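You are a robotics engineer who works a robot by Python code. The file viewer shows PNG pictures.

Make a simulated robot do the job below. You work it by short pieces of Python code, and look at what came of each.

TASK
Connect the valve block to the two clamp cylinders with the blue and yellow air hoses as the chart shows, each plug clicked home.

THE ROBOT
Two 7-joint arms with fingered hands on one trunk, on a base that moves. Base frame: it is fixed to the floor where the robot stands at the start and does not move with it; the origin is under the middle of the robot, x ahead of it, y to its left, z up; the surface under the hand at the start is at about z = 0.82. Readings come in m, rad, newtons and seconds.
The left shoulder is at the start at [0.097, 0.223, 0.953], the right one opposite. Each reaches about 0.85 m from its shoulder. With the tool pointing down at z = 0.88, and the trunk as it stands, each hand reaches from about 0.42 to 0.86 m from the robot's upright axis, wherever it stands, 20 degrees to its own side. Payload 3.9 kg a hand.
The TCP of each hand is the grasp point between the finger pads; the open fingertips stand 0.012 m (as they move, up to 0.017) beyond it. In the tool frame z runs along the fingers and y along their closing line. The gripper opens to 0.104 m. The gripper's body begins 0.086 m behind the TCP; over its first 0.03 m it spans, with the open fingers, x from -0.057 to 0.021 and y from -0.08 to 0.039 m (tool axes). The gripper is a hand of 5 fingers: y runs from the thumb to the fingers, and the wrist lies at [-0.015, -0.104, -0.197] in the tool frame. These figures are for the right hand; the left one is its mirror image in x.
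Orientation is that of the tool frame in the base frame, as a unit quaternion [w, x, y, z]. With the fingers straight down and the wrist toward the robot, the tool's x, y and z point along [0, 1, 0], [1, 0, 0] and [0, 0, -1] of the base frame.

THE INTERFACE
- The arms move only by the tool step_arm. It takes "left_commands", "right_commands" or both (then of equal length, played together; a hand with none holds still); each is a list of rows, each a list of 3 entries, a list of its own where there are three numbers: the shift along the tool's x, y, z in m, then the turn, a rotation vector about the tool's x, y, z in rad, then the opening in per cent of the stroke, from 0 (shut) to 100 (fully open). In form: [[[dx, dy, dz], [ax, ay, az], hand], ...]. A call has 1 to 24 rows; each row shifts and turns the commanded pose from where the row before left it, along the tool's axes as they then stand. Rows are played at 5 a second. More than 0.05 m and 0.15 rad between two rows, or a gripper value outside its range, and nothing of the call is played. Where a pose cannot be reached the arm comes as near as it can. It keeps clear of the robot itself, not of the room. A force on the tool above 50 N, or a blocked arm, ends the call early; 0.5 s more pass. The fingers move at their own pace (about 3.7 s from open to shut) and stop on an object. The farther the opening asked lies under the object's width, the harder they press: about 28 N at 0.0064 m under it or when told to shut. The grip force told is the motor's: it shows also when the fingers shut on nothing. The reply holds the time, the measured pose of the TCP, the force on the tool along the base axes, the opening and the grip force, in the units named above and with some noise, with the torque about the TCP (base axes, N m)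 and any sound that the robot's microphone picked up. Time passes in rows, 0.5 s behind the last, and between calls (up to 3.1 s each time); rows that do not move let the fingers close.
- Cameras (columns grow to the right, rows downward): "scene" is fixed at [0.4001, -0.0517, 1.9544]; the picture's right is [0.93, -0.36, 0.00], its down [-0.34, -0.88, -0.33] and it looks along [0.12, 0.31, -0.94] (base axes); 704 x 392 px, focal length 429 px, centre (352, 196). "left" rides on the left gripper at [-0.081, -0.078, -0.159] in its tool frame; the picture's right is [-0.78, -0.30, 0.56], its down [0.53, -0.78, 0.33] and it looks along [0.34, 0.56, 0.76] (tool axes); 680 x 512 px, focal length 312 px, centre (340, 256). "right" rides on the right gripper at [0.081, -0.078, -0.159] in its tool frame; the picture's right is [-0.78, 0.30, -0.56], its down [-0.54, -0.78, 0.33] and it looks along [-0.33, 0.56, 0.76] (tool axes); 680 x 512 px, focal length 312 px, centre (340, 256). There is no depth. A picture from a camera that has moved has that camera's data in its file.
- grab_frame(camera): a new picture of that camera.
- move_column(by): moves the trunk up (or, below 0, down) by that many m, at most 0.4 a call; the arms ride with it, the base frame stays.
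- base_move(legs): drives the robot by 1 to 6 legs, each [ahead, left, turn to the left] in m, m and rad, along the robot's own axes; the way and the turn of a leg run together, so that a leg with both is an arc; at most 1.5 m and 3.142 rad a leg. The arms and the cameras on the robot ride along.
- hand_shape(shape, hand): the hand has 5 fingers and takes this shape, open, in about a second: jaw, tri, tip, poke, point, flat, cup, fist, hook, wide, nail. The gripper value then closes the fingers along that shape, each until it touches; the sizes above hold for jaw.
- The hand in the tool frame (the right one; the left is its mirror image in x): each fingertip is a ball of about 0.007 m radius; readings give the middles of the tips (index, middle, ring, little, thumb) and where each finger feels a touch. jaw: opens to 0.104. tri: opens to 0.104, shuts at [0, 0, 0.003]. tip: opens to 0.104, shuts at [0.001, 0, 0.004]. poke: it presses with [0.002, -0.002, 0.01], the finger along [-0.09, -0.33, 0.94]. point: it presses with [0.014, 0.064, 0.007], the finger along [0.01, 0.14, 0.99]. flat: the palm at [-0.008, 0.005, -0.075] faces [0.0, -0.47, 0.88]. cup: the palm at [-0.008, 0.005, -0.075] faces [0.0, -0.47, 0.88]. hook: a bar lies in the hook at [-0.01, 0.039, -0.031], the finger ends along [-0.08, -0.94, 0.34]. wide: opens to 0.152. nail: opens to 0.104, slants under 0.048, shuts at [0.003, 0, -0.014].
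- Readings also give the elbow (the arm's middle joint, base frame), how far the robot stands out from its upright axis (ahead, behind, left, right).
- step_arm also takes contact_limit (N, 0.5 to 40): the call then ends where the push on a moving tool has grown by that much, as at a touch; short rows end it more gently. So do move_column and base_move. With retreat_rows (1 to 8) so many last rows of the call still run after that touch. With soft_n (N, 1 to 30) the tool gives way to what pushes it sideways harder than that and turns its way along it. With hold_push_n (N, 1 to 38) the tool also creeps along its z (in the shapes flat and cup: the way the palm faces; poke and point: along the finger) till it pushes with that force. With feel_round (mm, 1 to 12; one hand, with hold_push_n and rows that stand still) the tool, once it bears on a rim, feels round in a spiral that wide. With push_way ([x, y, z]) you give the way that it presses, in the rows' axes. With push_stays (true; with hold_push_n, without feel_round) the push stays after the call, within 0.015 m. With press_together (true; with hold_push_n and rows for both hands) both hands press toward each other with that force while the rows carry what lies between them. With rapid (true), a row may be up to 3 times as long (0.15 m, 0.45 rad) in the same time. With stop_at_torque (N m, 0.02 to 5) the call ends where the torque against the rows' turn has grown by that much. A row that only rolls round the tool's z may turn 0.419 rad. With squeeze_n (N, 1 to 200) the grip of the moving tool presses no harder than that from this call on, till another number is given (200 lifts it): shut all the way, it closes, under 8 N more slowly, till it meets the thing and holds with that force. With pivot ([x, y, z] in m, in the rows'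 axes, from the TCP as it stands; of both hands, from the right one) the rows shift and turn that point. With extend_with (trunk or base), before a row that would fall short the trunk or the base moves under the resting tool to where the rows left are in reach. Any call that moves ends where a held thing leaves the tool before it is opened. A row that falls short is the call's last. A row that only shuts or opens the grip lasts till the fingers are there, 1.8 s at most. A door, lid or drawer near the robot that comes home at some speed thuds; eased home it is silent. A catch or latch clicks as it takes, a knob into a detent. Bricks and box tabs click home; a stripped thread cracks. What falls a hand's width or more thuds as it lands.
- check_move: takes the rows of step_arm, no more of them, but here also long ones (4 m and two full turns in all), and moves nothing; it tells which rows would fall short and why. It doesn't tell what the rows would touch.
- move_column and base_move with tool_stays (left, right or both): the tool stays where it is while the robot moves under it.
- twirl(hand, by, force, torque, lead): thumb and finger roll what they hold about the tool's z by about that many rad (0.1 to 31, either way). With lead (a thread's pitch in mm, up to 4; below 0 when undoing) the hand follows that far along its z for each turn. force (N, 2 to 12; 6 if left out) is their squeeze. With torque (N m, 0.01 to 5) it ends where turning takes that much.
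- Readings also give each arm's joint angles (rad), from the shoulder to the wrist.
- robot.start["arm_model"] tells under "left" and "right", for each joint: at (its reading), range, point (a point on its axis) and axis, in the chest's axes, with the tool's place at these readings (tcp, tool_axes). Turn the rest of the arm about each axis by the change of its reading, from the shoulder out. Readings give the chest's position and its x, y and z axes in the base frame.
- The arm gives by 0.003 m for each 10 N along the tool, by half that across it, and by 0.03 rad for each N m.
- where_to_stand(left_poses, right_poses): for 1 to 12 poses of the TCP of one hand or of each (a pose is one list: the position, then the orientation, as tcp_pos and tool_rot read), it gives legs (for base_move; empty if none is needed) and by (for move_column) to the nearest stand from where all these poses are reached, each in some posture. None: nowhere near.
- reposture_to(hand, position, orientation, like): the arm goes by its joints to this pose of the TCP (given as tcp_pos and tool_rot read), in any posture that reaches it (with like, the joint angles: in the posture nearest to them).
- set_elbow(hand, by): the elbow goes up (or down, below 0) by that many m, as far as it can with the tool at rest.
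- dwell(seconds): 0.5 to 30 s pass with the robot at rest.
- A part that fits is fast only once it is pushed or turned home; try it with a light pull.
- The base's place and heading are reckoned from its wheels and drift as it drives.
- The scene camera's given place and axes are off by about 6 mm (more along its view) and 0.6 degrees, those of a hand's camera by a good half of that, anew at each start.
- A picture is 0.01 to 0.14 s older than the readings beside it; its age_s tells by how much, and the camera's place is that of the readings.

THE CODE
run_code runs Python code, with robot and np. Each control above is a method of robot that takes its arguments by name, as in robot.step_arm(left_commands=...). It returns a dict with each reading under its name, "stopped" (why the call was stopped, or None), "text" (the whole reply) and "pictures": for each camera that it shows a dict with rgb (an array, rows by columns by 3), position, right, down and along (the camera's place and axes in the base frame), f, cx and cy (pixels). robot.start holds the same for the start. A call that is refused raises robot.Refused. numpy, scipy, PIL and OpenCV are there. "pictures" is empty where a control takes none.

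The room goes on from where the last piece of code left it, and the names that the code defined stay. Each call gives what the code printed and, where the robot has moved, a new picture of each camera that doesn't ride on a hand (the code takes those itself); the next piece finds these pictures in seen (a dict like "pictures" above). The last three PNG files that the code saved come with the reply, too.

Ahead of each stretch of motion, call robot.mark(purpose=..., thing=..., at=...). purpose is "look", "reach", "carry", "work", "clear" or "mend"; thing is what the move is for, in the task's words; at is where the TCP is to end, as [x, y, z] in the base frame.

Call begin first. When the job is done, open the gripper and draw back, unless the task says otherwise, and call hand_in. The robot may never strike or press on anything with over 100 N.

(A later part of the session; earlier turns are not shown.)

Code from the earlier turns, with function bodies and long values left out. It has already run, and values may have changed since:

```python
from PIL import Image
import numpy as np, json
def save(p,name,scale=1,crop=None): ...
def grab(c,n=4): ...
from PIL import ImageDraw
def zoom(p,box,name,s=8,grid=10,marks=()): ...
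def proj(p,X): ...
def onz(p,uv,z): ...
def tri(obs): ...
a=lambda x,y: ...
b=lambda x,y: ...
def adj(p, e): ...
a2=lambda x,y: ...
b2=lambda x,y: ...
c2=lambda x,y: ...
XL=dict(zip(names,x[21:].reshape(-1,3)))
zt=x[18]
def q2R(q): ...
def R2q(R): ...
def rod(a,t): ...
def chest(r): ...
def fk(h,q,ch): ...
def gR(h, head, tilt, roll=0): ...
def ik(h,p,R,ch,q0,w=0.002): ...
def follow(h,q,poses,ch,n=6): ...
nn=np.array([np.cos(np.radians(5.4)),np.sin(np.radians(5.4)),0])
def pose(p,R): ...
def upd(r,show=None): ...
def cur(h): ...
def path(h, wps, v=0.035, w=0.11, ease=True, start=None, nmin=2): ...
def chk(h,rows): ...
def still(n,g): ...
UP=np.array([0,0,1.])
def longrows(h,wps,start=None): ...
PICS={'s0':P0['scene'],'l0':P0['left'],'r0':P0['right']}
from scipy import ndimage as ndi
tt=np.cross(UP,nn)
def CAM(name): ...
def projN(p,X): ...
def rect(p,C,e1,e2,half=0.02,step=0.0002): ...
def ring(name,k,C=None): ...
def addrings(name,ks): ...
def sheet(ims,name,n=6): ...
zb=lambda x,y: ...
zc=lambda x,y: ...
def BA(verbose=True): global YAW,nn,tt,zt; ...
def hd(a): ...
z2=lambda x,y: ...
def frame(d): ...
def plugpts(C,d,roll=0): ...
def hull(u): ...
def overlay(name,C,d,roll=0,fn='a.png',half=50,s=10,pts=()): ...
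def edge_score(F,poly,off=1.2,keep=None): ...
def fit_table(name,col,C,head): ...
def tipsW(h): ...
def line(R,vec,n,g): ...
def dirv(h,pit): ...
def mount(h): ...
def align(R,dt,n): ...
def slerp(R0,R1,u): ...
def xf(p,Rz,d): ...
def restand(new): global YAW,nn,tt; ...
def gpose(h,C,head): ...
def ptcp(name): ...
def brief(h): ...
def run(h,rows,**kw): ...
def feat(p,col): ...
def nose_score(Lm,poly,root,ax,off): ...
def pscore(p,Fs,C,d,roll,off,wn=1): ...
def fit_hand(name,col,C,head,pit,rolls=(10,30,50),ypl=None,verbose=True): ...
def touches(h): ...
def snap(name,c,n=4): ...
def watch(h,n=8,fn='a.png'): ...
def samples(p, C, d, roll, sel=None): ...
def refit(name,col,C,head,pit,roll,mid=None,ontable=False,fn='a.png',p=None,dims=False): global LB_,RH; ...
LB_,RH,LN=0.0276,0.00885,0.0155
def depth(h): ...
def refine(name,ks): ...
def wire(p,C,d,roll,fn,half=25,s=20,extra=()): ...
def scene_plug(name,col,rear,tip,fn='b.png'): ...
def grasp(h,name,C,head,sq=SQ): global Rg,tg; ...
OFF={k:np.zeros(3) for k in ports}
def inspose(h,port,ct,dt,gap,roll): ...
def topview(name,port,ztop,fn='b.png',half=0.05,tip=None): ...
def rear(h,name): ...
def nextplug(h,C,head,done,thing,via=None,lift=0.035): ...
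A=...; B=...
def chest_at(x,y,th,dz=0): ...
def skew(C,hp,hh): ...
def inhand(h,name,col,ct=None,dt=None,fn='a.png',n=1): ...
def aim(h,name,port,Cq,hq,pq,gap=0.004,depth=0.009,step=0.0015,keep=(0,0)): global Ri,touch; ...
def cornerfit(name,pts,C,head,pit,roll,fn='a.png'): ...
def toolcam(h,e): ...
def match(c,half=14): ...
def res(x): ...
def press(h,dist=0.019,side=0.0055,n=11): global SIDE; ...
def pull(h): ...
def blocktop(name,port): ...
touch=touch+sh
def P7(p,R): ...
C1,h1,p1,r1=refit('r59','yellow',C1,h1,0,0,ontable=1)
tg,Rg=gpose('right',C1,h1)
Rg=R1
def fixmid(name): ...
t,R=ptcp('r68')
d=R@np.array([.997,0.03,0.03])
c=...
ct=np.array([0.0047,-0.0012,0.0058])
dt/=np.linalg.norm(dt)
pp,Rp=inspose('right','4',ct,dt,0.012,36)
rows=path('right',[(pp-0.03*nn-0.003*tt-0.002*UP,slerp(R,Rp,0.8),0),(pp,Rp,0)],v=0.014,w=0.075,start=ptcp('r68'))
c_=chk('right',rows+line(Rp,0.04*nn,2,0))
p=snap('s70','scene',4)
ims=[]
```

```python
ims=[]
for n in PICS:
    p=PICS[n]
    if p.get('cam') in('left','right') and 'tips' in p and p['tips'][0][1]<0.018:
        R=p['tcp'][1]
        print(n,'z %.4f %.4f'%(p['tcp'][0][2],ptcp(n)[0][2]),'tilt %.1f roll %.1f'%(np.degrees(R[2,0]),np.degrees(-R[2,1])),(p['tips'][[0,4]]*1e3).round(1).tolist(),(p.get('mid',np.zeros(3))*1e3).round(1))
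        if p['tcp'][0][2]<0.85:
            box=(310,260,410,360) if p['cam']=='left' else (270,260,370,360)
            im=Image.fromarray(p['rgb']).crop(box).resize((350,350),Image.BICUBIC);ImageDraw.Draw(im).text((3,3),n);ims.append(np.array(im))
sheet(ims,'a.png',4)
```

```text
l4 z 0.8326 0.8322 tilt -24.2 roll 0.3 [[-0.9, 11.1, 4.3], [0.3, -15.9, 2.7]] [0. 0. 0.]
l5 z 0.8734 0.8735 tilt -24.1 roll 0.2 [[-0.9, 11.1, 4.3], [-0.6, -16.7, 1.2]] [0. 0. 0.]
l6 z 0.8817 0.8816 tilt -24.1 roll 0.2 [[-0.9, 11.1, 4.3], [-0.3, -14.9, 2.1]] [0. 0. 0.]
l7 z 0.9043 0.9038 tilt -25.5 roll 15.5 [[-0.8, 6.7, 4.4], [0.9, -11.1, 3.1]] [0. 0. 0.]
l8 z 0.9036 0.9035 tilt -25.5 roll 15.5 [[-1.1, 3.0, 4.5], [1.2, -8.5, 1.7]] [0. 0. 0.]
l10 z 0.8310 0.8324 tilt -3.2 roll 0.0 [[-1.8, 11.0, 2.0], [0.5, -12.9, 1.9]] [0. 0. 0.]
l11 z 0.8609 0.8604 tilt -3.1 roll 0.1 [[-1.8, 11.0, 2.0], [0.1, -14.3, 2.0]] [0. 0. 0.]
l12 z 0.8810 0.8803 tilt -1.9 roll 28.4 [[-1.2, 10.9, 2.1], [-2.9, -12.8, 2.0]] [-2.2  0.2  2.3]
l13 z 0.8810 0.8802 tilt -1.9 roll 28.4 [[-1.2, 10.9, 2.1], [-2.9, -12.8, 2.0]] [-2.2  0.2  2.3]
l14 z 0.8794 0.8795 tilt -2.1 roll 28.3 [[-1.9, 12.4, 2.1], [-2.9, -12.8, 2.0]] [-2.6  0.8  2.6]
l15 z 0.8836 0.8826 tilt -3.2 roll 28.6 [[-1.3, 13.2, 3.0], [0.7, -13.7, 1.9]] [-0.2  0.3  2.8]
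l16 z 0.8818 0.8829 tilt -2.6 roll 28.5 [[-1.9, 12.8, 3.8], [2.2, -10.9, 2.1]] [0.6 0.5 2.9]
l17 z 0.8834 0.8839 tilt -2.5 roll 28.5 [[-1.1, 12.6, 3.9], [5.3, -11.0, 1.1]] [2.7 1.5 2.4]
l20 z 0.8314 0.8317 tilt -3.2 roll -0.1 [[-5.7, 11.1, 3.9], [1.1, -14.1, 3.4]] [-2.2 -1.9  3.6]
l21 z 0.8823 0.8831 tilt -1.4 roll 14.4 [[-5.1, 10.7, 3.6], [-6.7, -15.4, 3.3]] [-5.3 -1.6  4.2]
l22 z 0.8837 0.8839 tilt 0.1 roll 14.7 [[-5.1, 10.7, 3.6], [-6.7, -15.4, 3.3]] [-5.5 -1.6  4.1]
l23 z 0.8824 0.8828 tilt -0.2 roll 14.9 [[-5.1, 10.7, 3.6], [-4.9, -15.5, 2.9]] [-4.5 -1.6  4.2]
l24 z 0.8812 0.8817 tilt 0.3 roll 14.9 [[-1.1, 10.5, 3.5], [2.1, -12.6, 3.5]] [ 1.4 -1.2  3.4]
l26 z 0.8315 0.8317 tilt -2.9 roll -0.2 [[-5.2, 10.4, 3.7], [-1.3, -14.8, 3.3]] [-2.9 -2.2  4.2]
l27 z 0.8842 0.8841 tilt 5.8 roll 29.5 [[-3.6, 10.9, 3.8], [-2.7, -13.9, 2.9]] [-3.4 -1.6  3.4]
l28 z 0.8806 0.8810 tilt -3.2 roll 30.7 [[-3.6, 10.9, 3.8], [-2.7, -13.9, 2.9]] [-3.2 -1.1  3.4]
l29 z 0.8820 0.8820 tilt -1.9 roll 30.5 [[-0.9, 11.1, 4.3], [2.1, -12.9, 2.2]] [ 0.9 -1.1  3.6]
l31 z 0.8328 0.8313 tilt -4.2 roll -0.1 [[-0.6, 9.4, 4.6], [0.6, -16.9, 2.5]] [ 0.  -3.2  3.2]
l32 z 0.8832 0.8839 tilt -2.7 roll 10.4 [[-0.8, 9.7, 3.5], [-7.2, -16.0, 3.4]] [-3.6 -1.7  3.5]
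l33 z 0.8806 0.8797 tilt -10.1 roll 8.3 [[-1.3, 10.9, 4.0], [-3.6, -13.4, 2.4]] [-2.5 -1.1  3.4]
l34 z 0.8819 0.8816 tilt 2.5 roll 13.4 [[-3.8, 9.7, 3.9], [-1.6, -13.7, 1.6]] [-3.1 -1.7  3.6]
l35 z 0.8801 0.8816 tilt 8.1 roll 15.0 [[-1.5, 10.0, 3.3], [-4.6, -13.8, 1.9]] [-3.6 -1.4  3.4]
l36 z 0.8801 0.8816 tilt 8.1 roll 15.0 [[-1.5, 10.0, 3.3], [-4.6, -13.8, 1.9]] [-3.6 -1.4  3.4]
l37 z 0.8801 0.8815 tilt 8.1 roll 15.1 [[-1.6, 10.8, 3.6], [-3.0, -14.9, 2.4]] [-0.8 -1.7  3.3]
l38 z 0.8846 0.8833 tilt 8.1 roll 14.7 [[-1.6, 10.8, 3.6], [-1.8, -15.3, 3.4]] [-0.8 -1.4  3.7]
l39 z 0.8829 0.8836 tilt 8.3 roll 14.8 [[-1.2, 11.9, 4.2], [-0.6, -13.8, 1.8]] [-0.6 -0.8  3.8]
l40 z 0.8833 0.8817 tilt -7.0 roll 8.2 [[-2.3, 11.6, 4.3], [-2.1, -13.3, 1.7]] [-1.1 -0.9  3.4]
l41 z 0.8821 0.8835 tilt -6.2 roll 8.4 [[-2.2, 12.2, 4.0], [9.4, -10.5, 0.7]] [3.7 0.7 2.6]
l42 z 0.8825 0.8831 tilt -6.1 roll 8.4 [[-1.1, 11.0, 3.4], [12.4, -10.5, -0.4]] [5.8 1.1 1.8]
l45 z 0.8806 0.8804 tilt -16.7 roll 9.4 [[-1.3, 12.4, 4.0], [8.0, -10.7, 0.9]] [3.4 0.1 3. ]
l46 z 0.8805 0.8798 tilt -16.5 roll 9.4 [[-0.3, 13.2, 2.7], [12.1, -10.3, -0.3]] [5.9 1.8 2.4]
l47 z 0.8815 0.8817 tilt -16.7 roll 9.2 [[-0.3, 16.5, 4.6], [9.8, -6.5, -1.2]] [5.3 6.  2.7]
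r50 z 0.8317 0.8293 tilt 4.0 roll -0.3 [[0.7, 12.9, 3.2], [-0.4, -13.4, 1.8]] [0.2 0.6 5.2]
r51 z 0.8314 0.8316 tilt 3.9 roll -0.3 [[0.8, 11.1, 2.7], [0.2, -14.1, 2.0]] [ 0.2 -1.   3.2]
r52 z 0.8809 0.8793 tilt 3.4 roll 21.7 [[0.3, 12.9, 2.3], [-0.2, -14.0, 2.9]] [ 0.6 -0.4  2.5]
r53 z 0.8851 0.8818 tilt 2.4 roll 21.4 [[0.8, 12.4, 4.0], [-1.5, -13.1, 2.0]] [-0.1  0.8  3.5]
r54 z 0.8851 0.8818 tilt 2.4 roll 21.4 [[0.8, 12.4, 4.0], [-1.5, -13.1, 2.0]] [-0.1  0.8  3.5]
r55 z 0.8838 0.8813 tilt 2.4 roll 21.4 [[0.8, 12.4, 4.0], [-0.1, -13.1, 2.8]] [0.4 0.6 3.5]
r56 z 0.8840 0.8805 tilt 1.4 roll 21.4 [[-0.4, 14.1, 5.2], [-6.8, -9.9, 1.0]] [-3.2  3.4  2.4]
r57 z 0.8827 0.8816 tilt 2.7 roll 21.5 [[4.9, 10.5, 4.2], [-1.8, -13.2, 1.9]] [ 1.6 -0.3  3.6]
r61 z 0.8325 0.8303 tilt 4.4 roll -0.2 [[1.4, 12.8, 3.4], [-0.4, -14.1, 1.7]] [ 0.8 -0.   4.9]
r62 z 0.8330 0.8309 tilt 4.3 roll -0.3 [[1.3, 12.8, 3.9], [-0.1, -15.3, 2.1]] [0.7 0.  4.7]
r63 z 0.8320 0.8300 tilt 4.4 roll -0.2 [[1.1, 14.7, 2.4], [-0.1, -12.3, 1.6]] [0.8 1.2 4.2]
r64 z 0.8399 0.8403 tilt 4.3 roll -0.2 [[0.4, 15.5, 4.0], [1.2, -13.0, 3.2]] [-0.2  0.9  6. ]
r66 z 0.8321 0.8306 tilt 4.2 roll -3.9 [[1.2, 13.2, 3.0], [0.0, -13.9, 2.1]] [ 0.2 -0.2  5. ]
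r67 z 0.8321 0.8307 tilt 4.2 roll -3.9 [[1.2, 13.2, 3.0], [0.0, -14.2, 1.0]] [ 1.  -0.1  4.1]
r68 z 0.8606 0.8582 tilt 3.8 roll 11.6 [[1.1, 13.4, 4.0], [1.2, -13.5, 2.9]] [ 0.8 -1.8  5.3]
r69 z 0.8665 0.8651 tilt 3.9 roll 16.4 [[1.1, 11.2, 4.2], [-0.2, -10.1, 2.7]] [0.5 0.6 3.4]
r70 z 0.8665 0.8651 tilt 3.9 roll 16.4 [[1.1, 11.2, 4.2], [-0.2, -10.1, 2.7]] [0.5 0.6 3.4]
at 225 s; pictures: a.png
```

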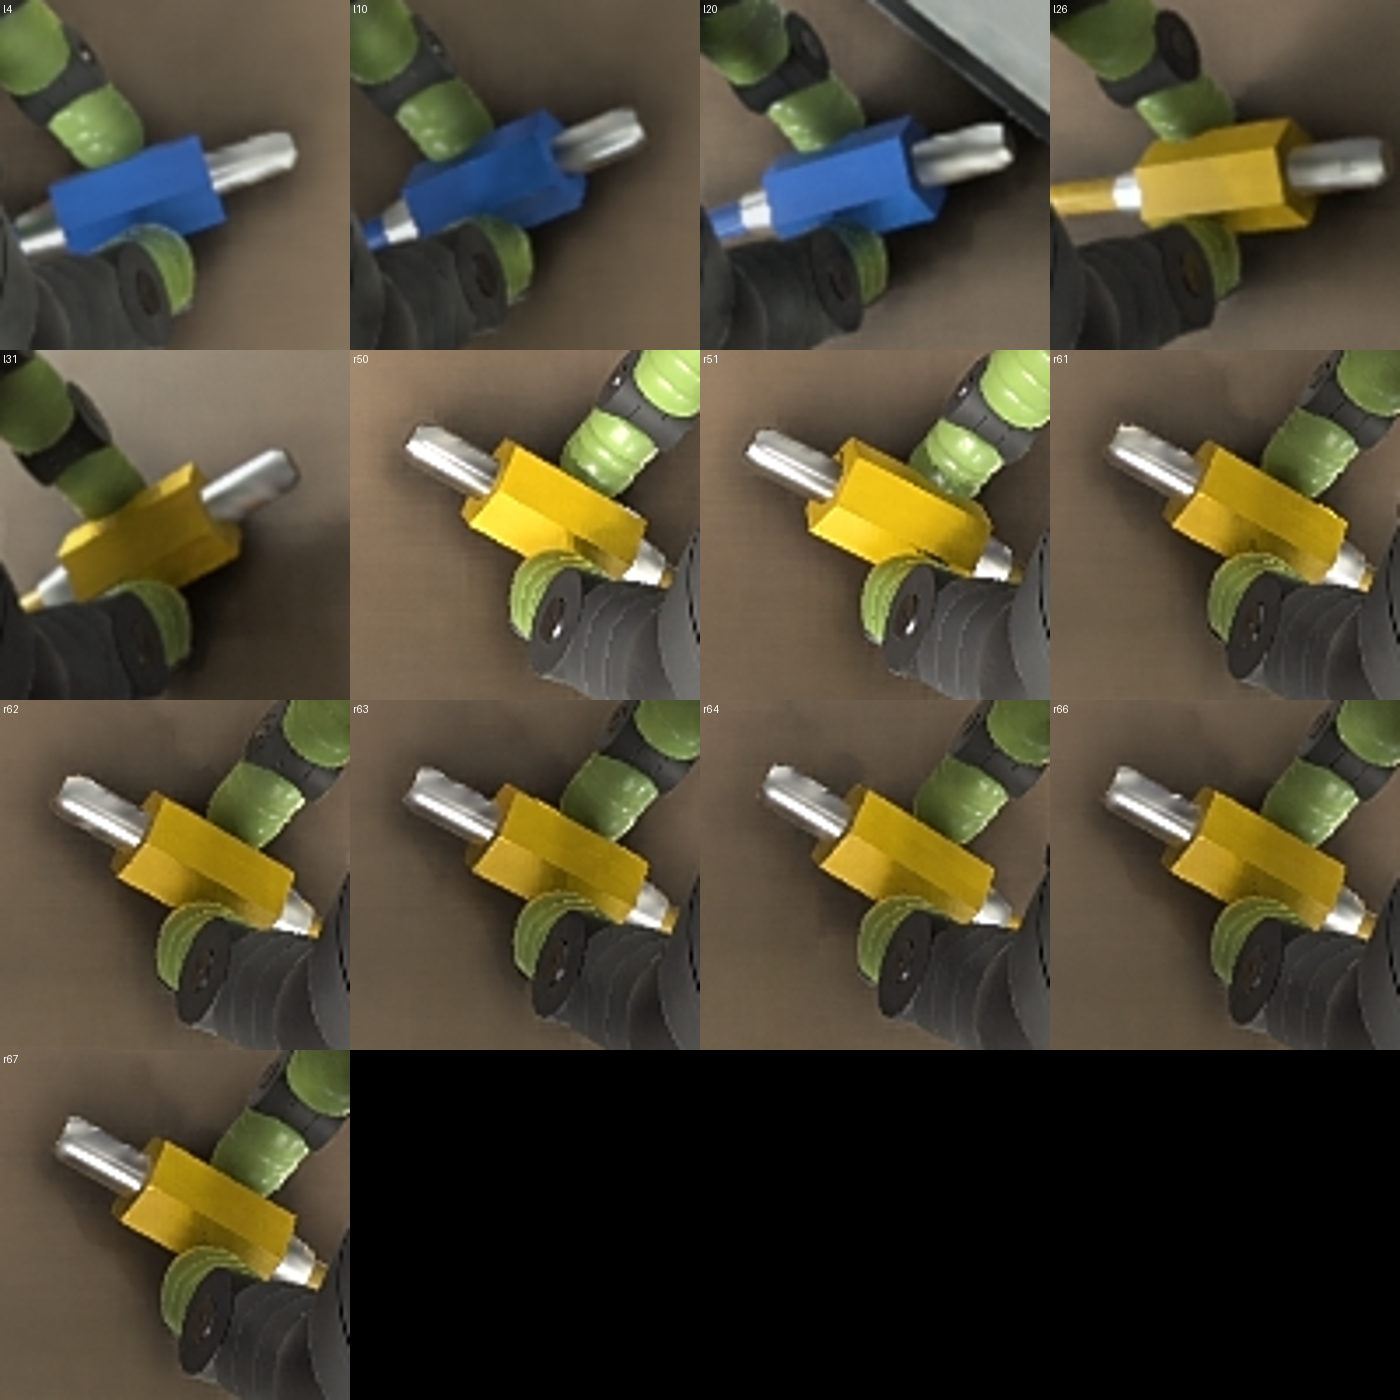

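```python
c=CAM('r70');A,B=onz(c,(341,313.5),zt+.008),onz(c,(280,304),zt+.008);d=(B-A)/np.linalg.norm(B-A);print(A,B,np.linalg.norm(B-A))
C1,h1=fit_table('r70','yellow',A+d*0.0138,np.degrees(np.arctan2(d[1],d[0])));print(C1,h1)
refit('r70','yellow',C1,h1,0,0,ontable=2,dims=True,fn='b.png')
tg,Rg=gpose('right',C1,h1)
robot.mark(purpose='mend',thing='fallen yellow hose plug',at=tg.tolist())
rows=path('right',[(tg+0.022*UP,Rg,32)],v=0.01,w=0.06,start=ptcp('r70'));print(len(rows),chk('right',rows)[:30])
run('right',rows,squeeze_n=16)
p=snap('r71','right',3);zoom(p,(240,240,400,380),'c.png',6)
C2,h2,p2,r2=refit('r71','yellow',*fit_table('r71','yellow',C1,h1),0,0,ontable=1)
```

```text
Traceback (most recent call last):
  File "code105", line 1, in <module>
    c=CAM('r70');A,B=onz(c,(341,313.5),zt+.008),onz(c,(280,304),zt+.008);d=(B-A)/np.linalg.norm(B-A);print(A,B,np.linalg.norm(B-A))
                     ~~~^^^^^^^^^^^^^^^^^^^^^^^
  File "code3", line 10, in onz
    o,d=ray(p,uv); return o+d*(z-o[2])/d[2]
        ~~~^^^^^^
TypeError: 'numpy.ndarray' object is not callable
at 225 s; pictures: none, as the robot has not moved
```

```python
def ray(p,uv):
    d=np.array(p['along'])+np.array(p['right'])*(uv[0]-p['cx'])/p['f']+np.array(p['down'])*(uv[1]-p['cy'])/p['f'];return np.array(p['position']),d/np.linalg.norm(d)
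c=CAM('r70');print(proj(c,onz(c,(341,313.5),zt+.008)))
A,B=onz(c,(341,313.5),zt+.008),onz(c,(280,304),zt+.008);d=(B-A)/np.linalg.norm(B-A);print(A,B,np.linalg.norm(B-A))
C1,h1=fit_table('r70','yellow',A+d*0.0138,np.degrees(np.arctan2(d[1],d[0])));print(C1,h1)
refit('r70','yellow',C1,h1,0,0,ontable=2,dims=True,fn='b.png')
tg,Rg=gpose('right',C1,h1)
robot.mark(purpose='mend',thing='fallen yellow hose plug',at=tg.tolist())
rows=path('right',[(tg+0.022*UP,Rg,32)],v=0.01,w=0.06,start=ptcp('r70'));print(len(rows),chk('right',rows)[:30])
run('right',rows,squeeze_n=16)
p=snap('r71','right',3);zoom(p,(240,240,400,380),'c.png',6)
C2,h2,p2,r2=refit('r71','yellow',*fit_table('r71','yellow',C1,h1),0,0,ontable=1)
```

```text
[341.  313.5]
[0.6259 0.0696 0.8285] [0.6553 0.1059 0.8285] 0.04669683709611857
[0.6377 0.083  0.8285] 51.570589480189305
r70 C [0.6358 0.0828 0.8285] head,pit,roll [ 47.8 -15.5  -0. ] sd [0.5 1.8] n 88 cost 26.0 tool [-0.0055  0.0092  0.0351] [ 0.8999 -0.176   0.3989] [27.4462  9.0417]
9 every row is in reach
right fi
t 226.7 tcp_pos=[0.6357, 0.0799, 0.8564] force=[-1.0, 0.3, -0.5] width=0.0323 grip_force=0.2 joint angles=[2.3, 0.504, -1.787, 1.794, -1.843, 1.653, -1.204]
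  tips [[0.0015, 0.0232, 0.0037], [-0.0096, -0.0024, -0.047], [-0.0007, -0.0237, 0.0028]] []
r71 C [0.6361 0.0834 0.8285] head,pit,roll [48.7 -0.2 -0.6] sd [0.4 0.4] n 85 cost 15.8 tool [ 0.0029 -0.0041  0.0254] [0.9962 0.0505 0.0708]
at 227 s; pictures: scene, b.png, c.png, a.png
```

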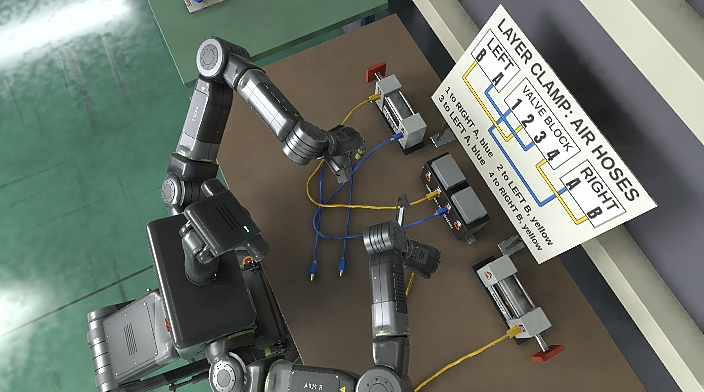

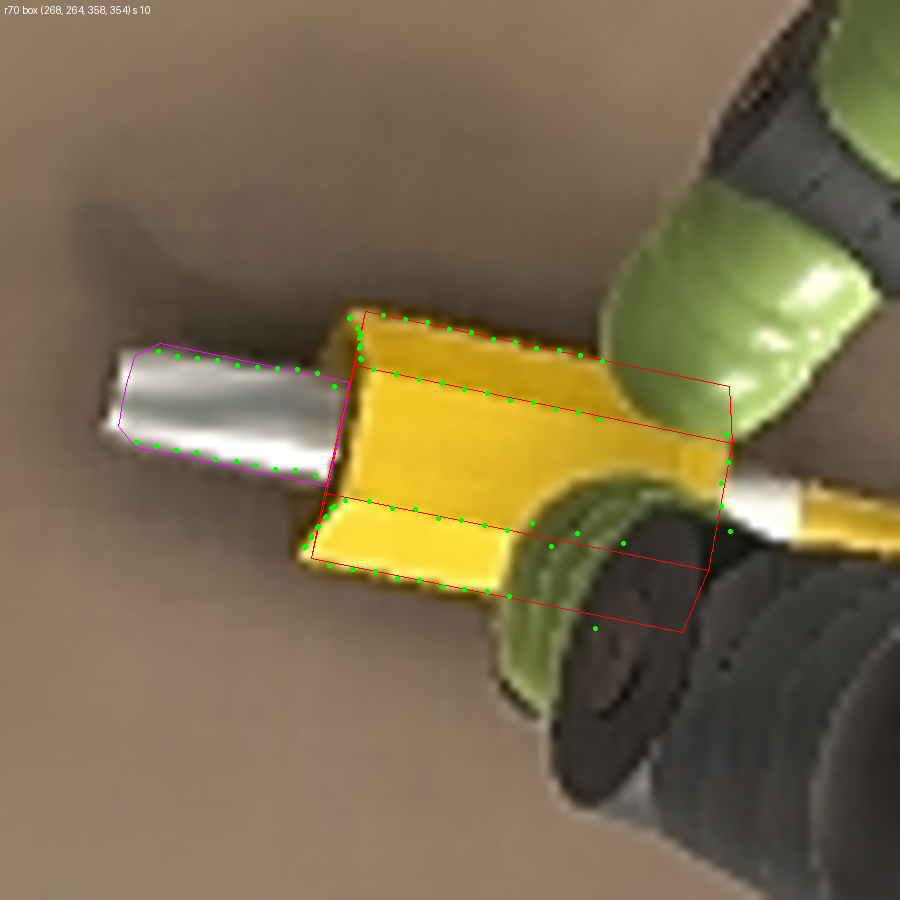

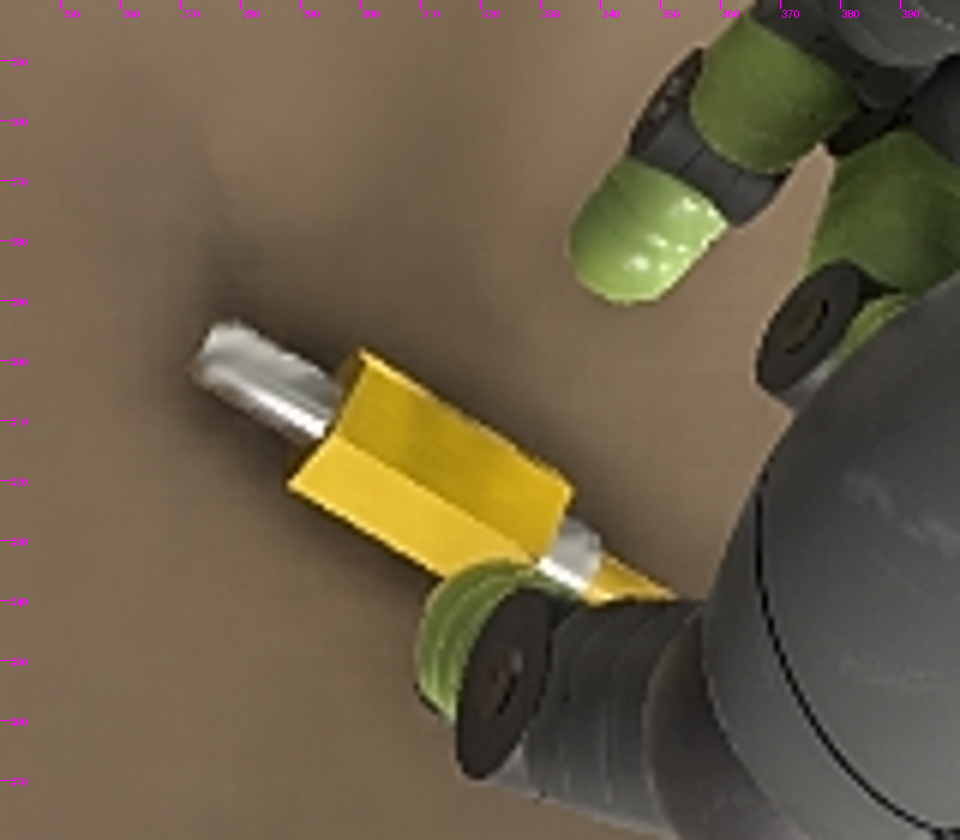

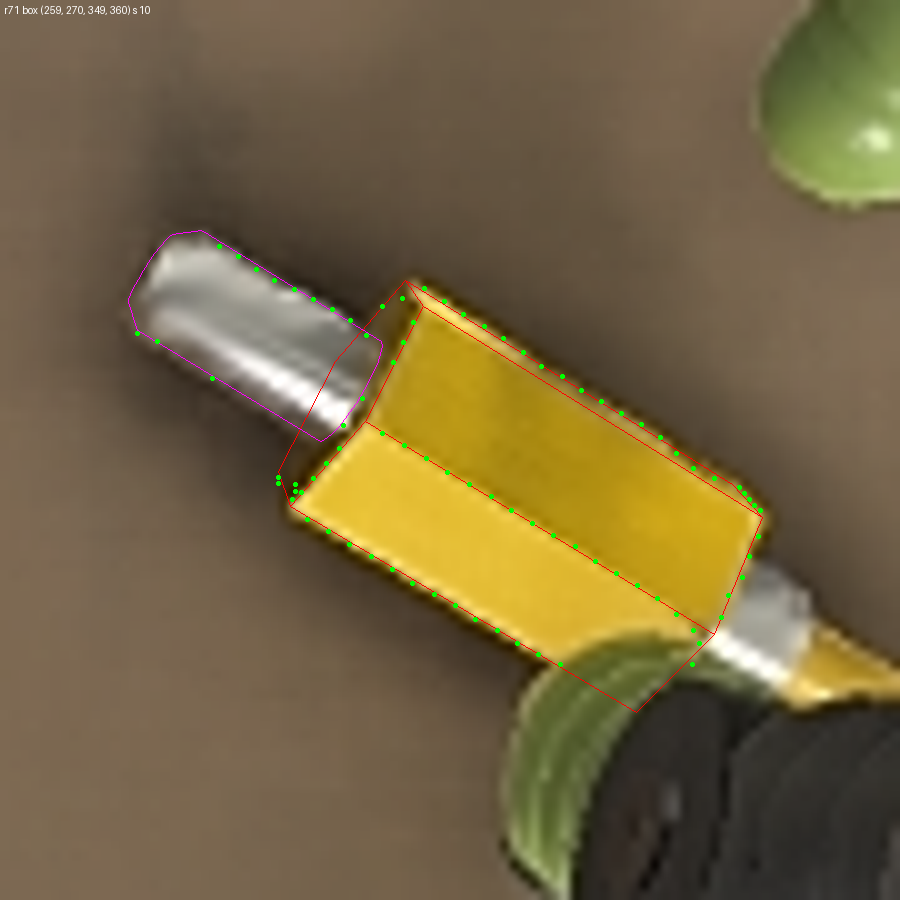

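```python
def grasp2(h,name,C,head,g=32,side=0.0025,dz=-0.0005,push=4.5,sq=16):
    global tg,Rg
    tg,Rg=gpose(h,C,head);tg=tg+side*Rg[:,1]+dz*UP;t,R=ptcp(name)
    run(h,path(h,[(tg+0.012*UP,Rg,g),(tg,Rg,g)],v=0.005,w=0.05,start=(t,R)))
    run(h,still(4,g)+still(3,0),hold_push_n=push,squeeze_n=sq)
grasp2('right','r71',C2,h2)
p=snap('r72','right',2);zoom(p,(280,250,400,360),'a.png',8);print(ptcp('r72')[0],tg)
```

```text
t 228.4 tcp_pos=[0.6353, 0.0791, 0.8325] force=[0.1, -0.4, 1.8] width=0.0324 grip_force=0.1 joint angles=[2.26, 0.487, -1.812, 1.801, -1.874, 1.658, -1.121]
  tips [[-0.0001, 0.0234, 0.0044], [-0.0096, -0.0024, -0.047], [-0.0007, -0.0237, 0.0028]] ['right_touch: [[0.0029, 0.0257, 0.0121], -, -, -, [-0.0001, -0.0264, 0.0126]]']
t 231.4 tcp_pos=[0.6351, 0.0793, 0.8323] force=[0.3, -0.7, 2.7] width=0.0128 grip_force=16.2 joint angles=[2.26, 0.487, -1.812, 1.801, -1.874, 1.658, -1.119]
  tips [[0.0006, 0.0125, 0.0035], [-0.0092, -0.0032, -0.0563], [0.0004, -0.0136, 0.0026]] ['right_mean force: [0.95, -0.48, 4.14]', 'right_touch: [[0.0005, 0.0083, 0.0013], -, -, -, [0.0001, -0.0104, 0.0043]]']
[0.6359 0.0795 0.8313] [0.636  0.0772 0.831 ]
at 231 s; pictures: scene, a.png
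```

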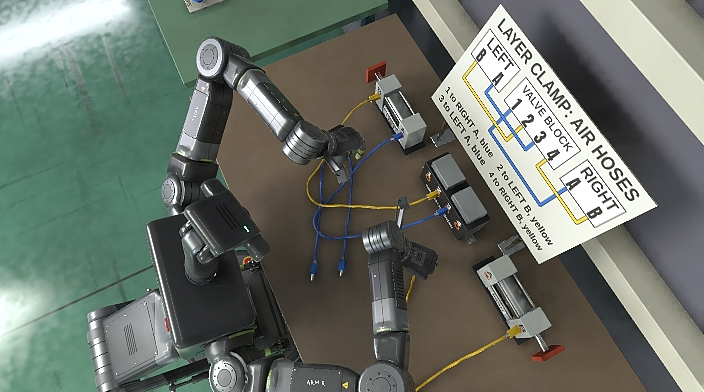

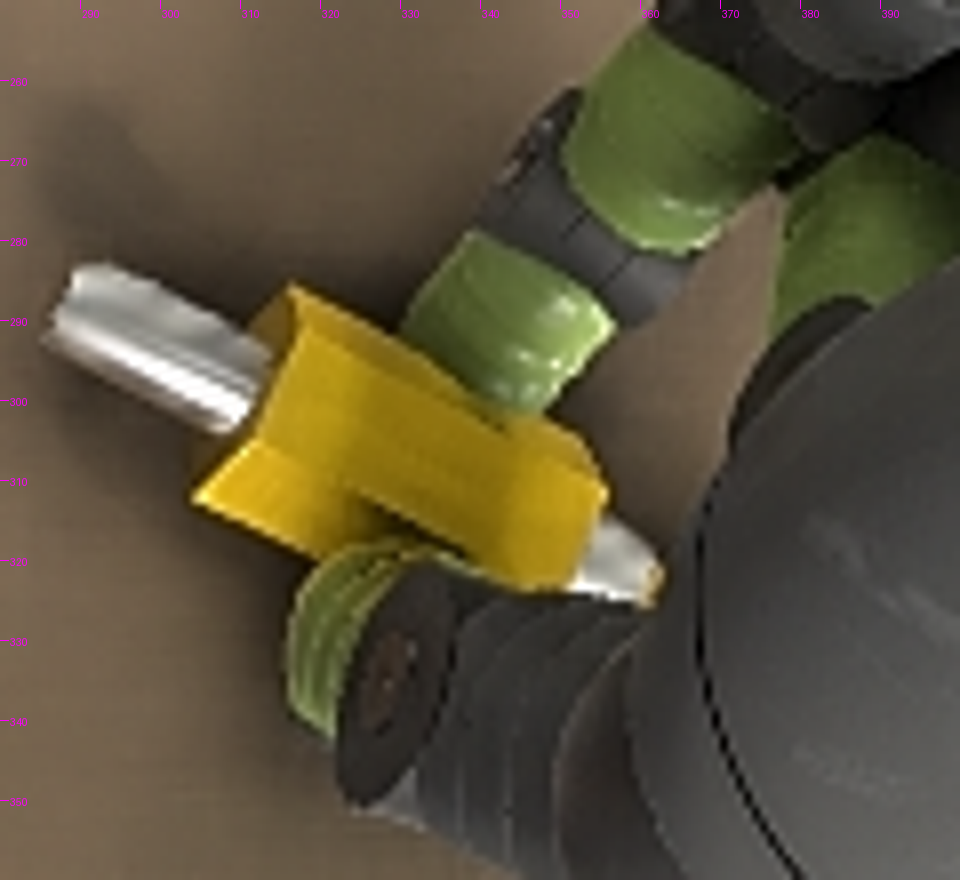

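```python
ct=np.array([0.005,-0.0025,0.001]);dt=np.array([1,0.0,0.04]);dt/=np.linalg.norm(dt)
pp,Rp=inspose('right','4',ct,dt,0.015,36);t,R=ptcp('r72')
robot.mark(purpose='carry',thing='yellow hose plug to valve port 4',at=(pp+0.015*nn).tolist())
rows=path('right',[(t+0.016*UP+0.004*hd(40),slerp(R,Rp,0.08),0),(pp-0.025*nn-0.003*tt-0.003*UP,slerp(R,Rp,0.82),0),(pp,Rp,0)],v=0.012,w=0.07,start=(t,R))
c_=chk('right',rows+line(Rp,0.043*nn,2,0));print(len(rows),c_[:100])
def look(h,name,col,ct,dt,roll,fn='a.png'):
    p=snap(name,h,1)
    if h=='right': p['mid']=p['mid']-np.array([0,0.0013,0.0018])
    t,R=ptcp(name);d=R@dt;best=None
    c_,h_,p_,r_=fit_hand(name,col,t+R@ct,np.degrees(np.arctan2(d[1],d[0])),np.degrees(np.arcsin(d[2])),verbose=False)
    c_,h_,p_,r_=refit(name,col,c_,h_,np.degrees(np.arcsin(d[2])),roll,dims=True,fn=None)
    c_,h_,p_,r_=refit(name,col,c_,h_,p_+2,r_,dims=True,fn=fn)
    return c_,h_,p_,r_,R.T@(c_-t),R.T@dirv(h_,p_)
if c_.startswith('every'):
    run('right',rows,squeeze_n=12)
    Cq,hq,pq,rq,ct,dt=look('right','r73','yellow',ct,dt,36-25)
    tip=Cq+dirv(hq,pq)*(LN+LB_/2);e=tip-XL['4'];print('tip',e@nn,e@tt,e[2])
    topview('r73','4',zt+.123,'b.png',half=.06,tip=tip);save(PICS['r73'],'c.png',1.5)
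```

```text
17 every row is in reach
right fingertips at the last pose, as now bent (base frame): [[0.749, 0.108, 0
t 235.3 tcp_pos=[0.7056, 0.1109, 0.8763] force=[-0.2, 0.0, -0.1] width=0.011 grip_force=12.0 joint angles=[2.152, 0.349, -1.585, 1.073, -1.421, 1.735, -0.899]
  tips [[0.0022, 0.0124, 0.0039], [-0.0087, -0.0021, -0.0601], [0.0005, -0.0133, 0.0028]] ['right_touch: [[0.0018, 0.008, 0.0033], -, -, -, [0.0014, -0.0088, 0.004]]']
r73 C [0.7096 0.1142 0.8736] head,pit,roll [ 8.7  1.2 24.4] sd [0.3 0.9] n 98 cost 11.1 tool [ 0.0049 -0.0016  0.0019] [ 0.9966 -0.0526  0.0632] [27.6715  8.9334]
r73 C [0.7096 0.1142 0.8736] head,pit,roll [ 8.8  1.2 24.4] sd [0.3 0.9] n 98 cost 11.0 tool [ 0.0049 -0.0016  0.0019] [ 0.9966 -0.053   0.0634] [27.6714  8.9323]
tip -0.014891758840659238 0.00018327238865159255 -0.0049001832467489015
at 235 s; pictures: scene, a.png, b.png, c.png
```

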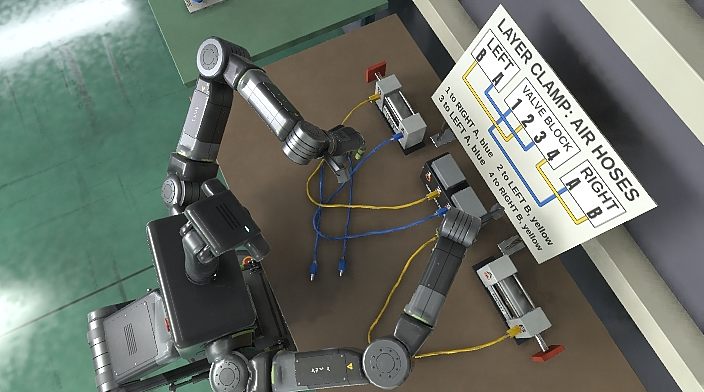

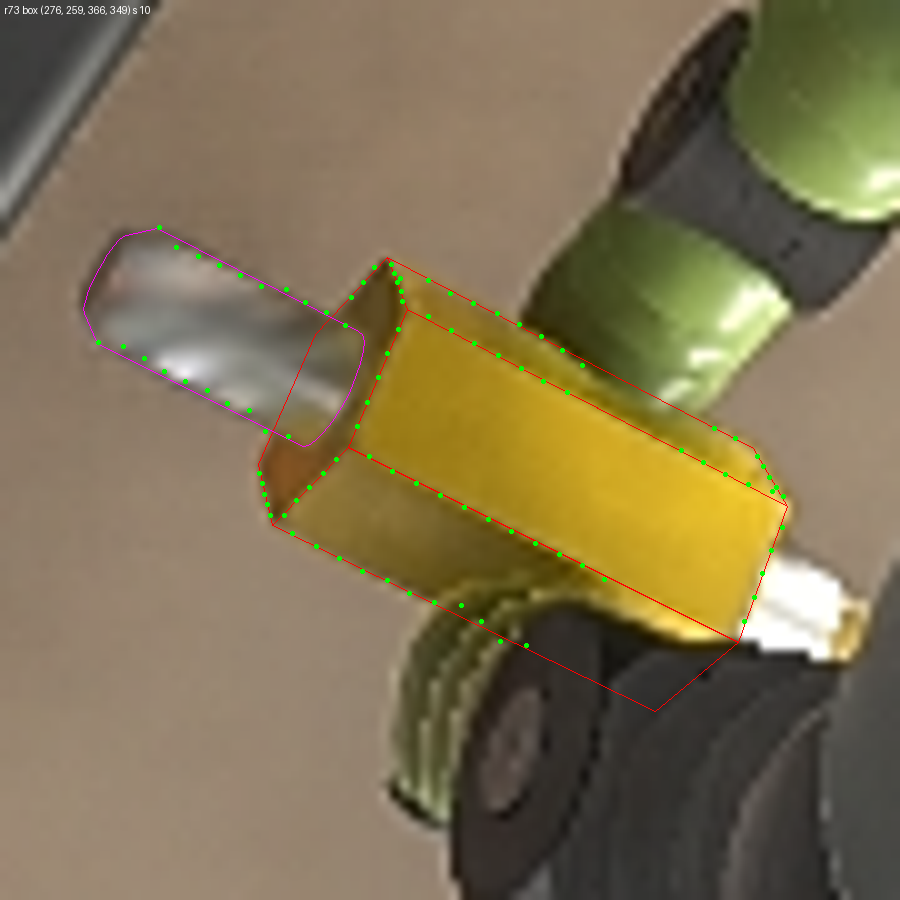

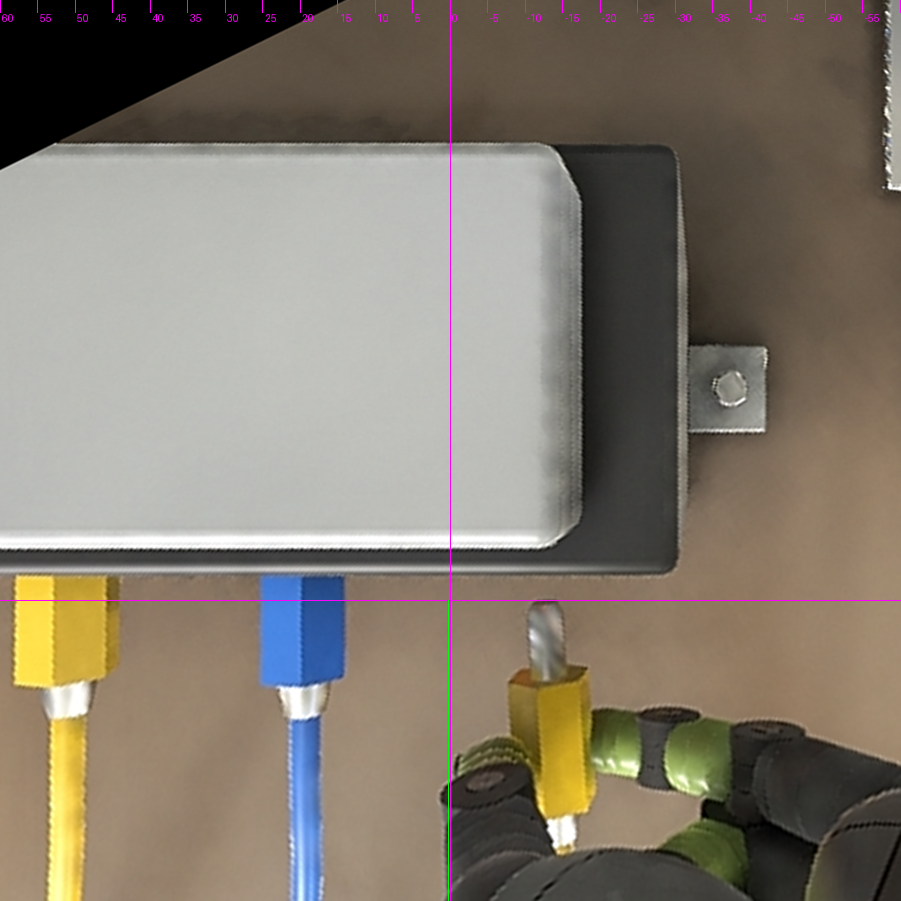

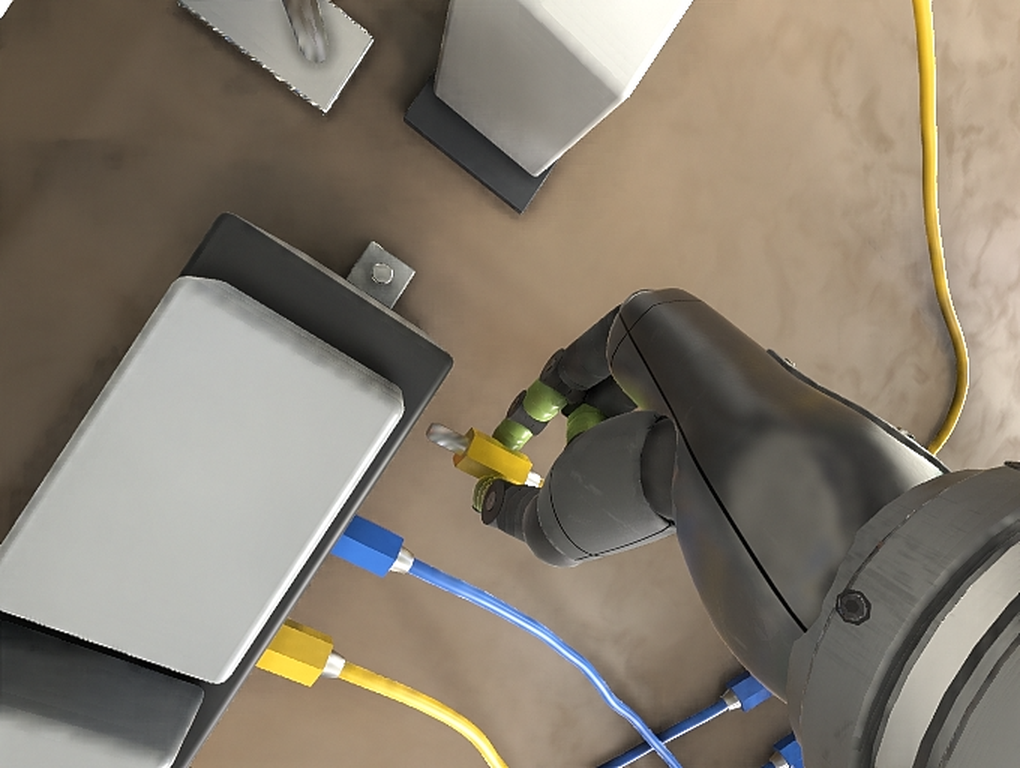

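```python
def rowview(name,port,fn='a.png',tc=0.05):
    p=CAM(name);c_=XL[port]-0.025*nn+tc*tt;st=0.0001
    im,U,V=rect(p,c_,-tt,-nn,0.07,st);im=Image.fromarray(im[450:1000]);d=ImageDraw.Draw(im)
    for k in (200,700,1200): d.line([(k,0),(k,550)],fill=(255,0,255))
    d.line([(0,276),(1400,276)],fill=(255,0,0));im.save(fn);print('cam',(p['position']-XL[port])@nn,(p['position']-XL[port])@tt,p['position'][2]-XL[port][2]);return np.array(im)
im=rowview('r73','4','b.png')
def fitseated(name,port,col,roll,fn=None):
    global zt
    z0=zt;zt=XL[port][2]-.008
    try:
        c_,h_,p_,r_=XL[port]-nn*LB_/2,YAW,0,roll
        for i in range(2): c_,h_,p_,r_=refit(name,col,c_,h_,0,r_,ontable=1,dims=False,fn=fn)
    finally: zt=z0
    e=c_+nn*LB_/2-XL[port];print(port,'n %.4f t %.4f'%(e@nn,e@tt))
f=im.astype(float)
for k,ch in [(200,(f[...,0]+f[...,1])/2-f[...,2]),(700,f[...,2]-f[...,0])]:
    pr=ch[150:230,k-150:k+150].mean(0);g=np.gradient(ndi.gaussian_filter1d(pr,2));a_,b_=np.argmax(g[:110]),190+np.argmin(g[190:]);print(k,'centre t',-((a_+b_)/2-150)*0.1,'width',(b_-a_)*0.1)
```

```text
cam 0.022642480671676415 -0.03288115603215824 0.17572270167061876
200 centre t -0.25 width 21.900000000000002
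700 centre t 0.1 width 17.6
at 235 s; pictures: b.png
```

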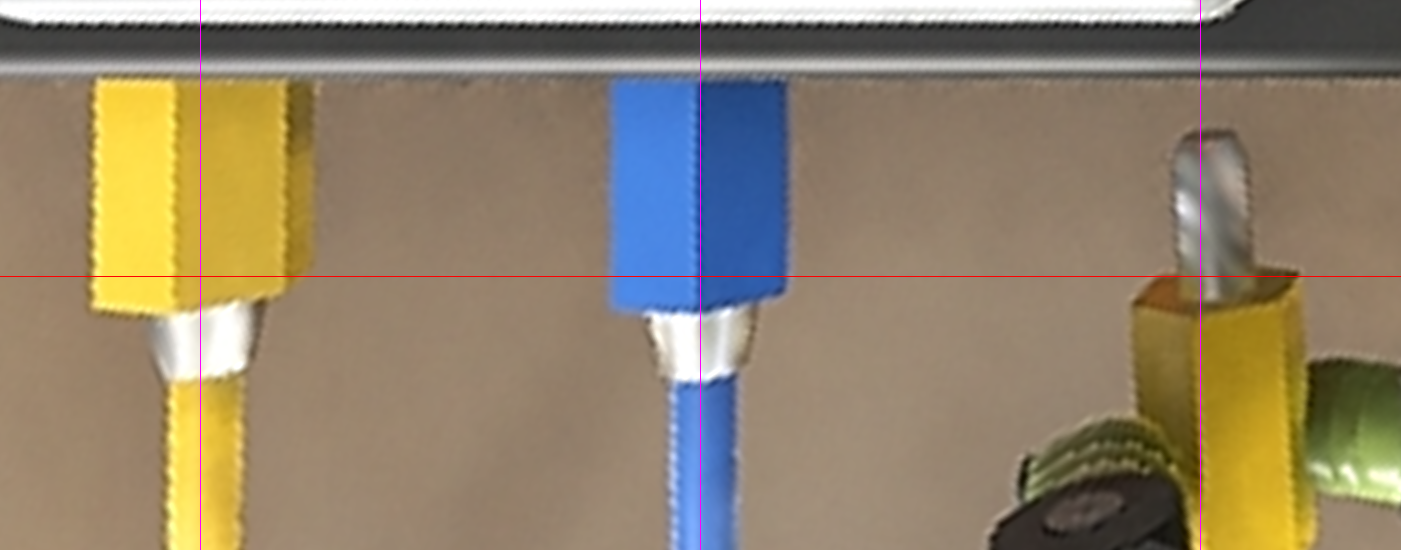

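```python
OFF['4']=0.0001*tt-0.0003*UP
rows=aim('right','r73','4',Cq,hq,pq,gap=0.007,depth=None)
run('right',rows)
Cq,hq,pq,rq,ct,dt=look('right','r74','yellow',ct,dt,rq)
tip=Cq+dirv(hq,pq)*(LN+LB_/2);e=tip-XL['4'];print('tip',e@nn,e@tt,e[2])
def ruler(name):
    im=rowview(name,'4','b.png');f=im.astype(float)
    for k,ch in [(200,(f[...,0]+f[...,1])/2-f[...,2]),(700,f[...,2]-f[...,0])]:
        pr=ch[170:240,k-150:k+150].mean(0);g=np.gradient(ndi.gaussian_filter1d(pr,2));a_,b_=np.argmax(g[:110]),190+np.argmin(g[190:]);print(k,'centre t',-((a_+b_)/2-150)*0.1,'width',(b_-a_)*0.1)
ruler('r74')
```

```text
port - tip: n 0.0149 t -0.0001 z 0.0046
t 236.9 tcp_pos=[0.7135, 0.1138, 0.8814] force=[-0.1, 0.6, -0.1] width=0.0111 grip_force=11.9 joint angles=[2.155, 0.302, -1.587, 0.981, -1.41, 1.765, -0.883]
  tips [[0.0022, 0.0124, 0.0039], [-0.0087, -0.0021, -0.0601], [0.0005, -0.0133, 0.0028]] ['right_touch: [[0.0017, 0.0075, 0.0031], -, -, -, [0.0006, -0.0092, 0.005]]']
r74 C [0.7181 0.1171 0.8795] head,pit,roll [ 3.5 -0.8 24.5] sd [0.3 0.8] n 98 cost 12.3 tool [ 0.0053 -0.0014  0.002 ] [ 0.9985 -0.0204  0.0508] [27.5629  8.9249]
r74 C [0.7181 0.1171 0.8795] head,pit,roll [ 3.5 -0.8 24.5] sd [0.3 0.8] n 98 cost 11.9 tool [ 0.0053 -0.0014  0.002 ] [ 0.9985 -0.0203  0.0499] [27.5782  8.9244]
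tip -0.006074407279057607 -0.0004102123200196429 -4.647212889841157e-05
cam 0.033798567318524535 -0.03523426252642146 0.17987078829940117
200 centre t 1.0 width 22.0
700 centre t 0.9 width 17.8
at 237 s; pictures: scene, a.png, b.png
```

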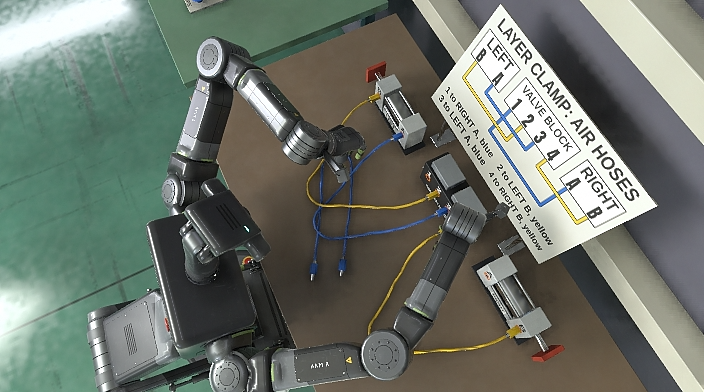

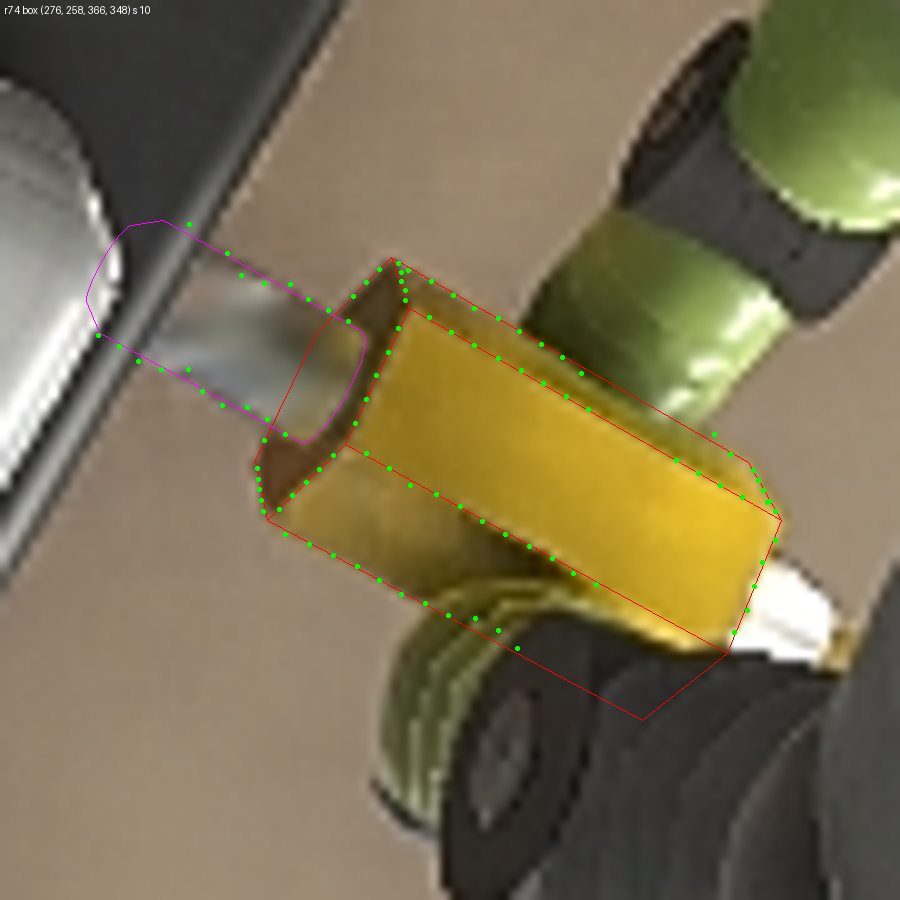

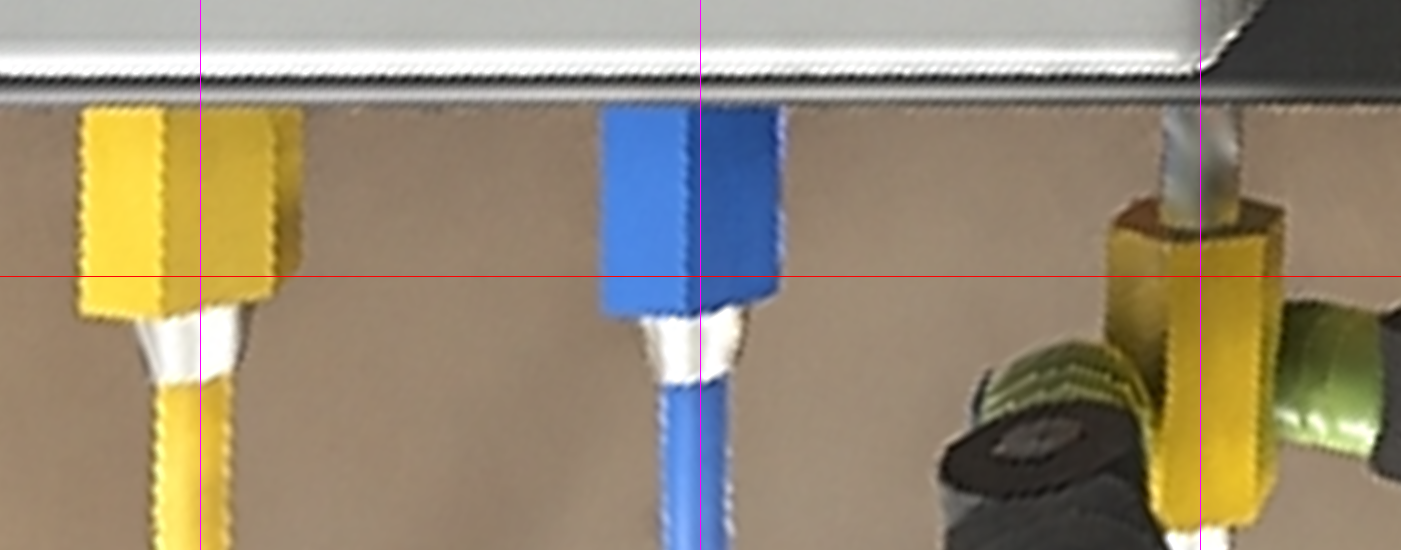

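```python
OFF['4']=0.0006*tt-0.0001*UP
rows=aim('right','r74','4',Cq,hq,pq,gap=0.004,depth=0.012,keep=(-0.6,-0.3))
robot.mark(purpose='work',thing='yellow hose plug into valve port 4',at=(touch+0.0155*nn).tolist())
run('right',rows,contact_limit=7);depth('right')
snap('r75','right',1);ruler('r75')
```

```text
port - tip: n 0.0061 t 0.0010 z -0.0001
t 240.0 tcp_pos=[0.7202, 0.1143, 0.8811] force=[-3.1, -1.6, 0.1] width=0.0111 grip_force=12.0 joint angles=[2.154, 0.276, -1.59, 0.929, -1.422, 1.763, -0.934]
  tips [[0.0018, 0.0126, 0.004], [-0.0087, -0.0021, -0.0601], [0.0009, -0.0132, 0.0036]] ['right_touch: [[0.0018, 0.0086, 0.0025], -, -, -, [0.0004, -0.0076, 0.0038]]', "stopped in row 9 (right hand): the force on the tool changed by as much as was asked; the commanded pose now lies on the row's line, as far along as the tool got"]
depth 0.0012 side -0.0013 up 0.0012 | F n -3.2 t -1.3 z 0.1 [0.0, -0.01, 0.07]
cam 0.03993326790468161 -0.03211942221331241 0.17974650337749443
200 centre t 0.65 width 21.700000000000003
700 centre t 0.7000000000000001 width 17.6
at 240 s; pictures: scene, b.png
```

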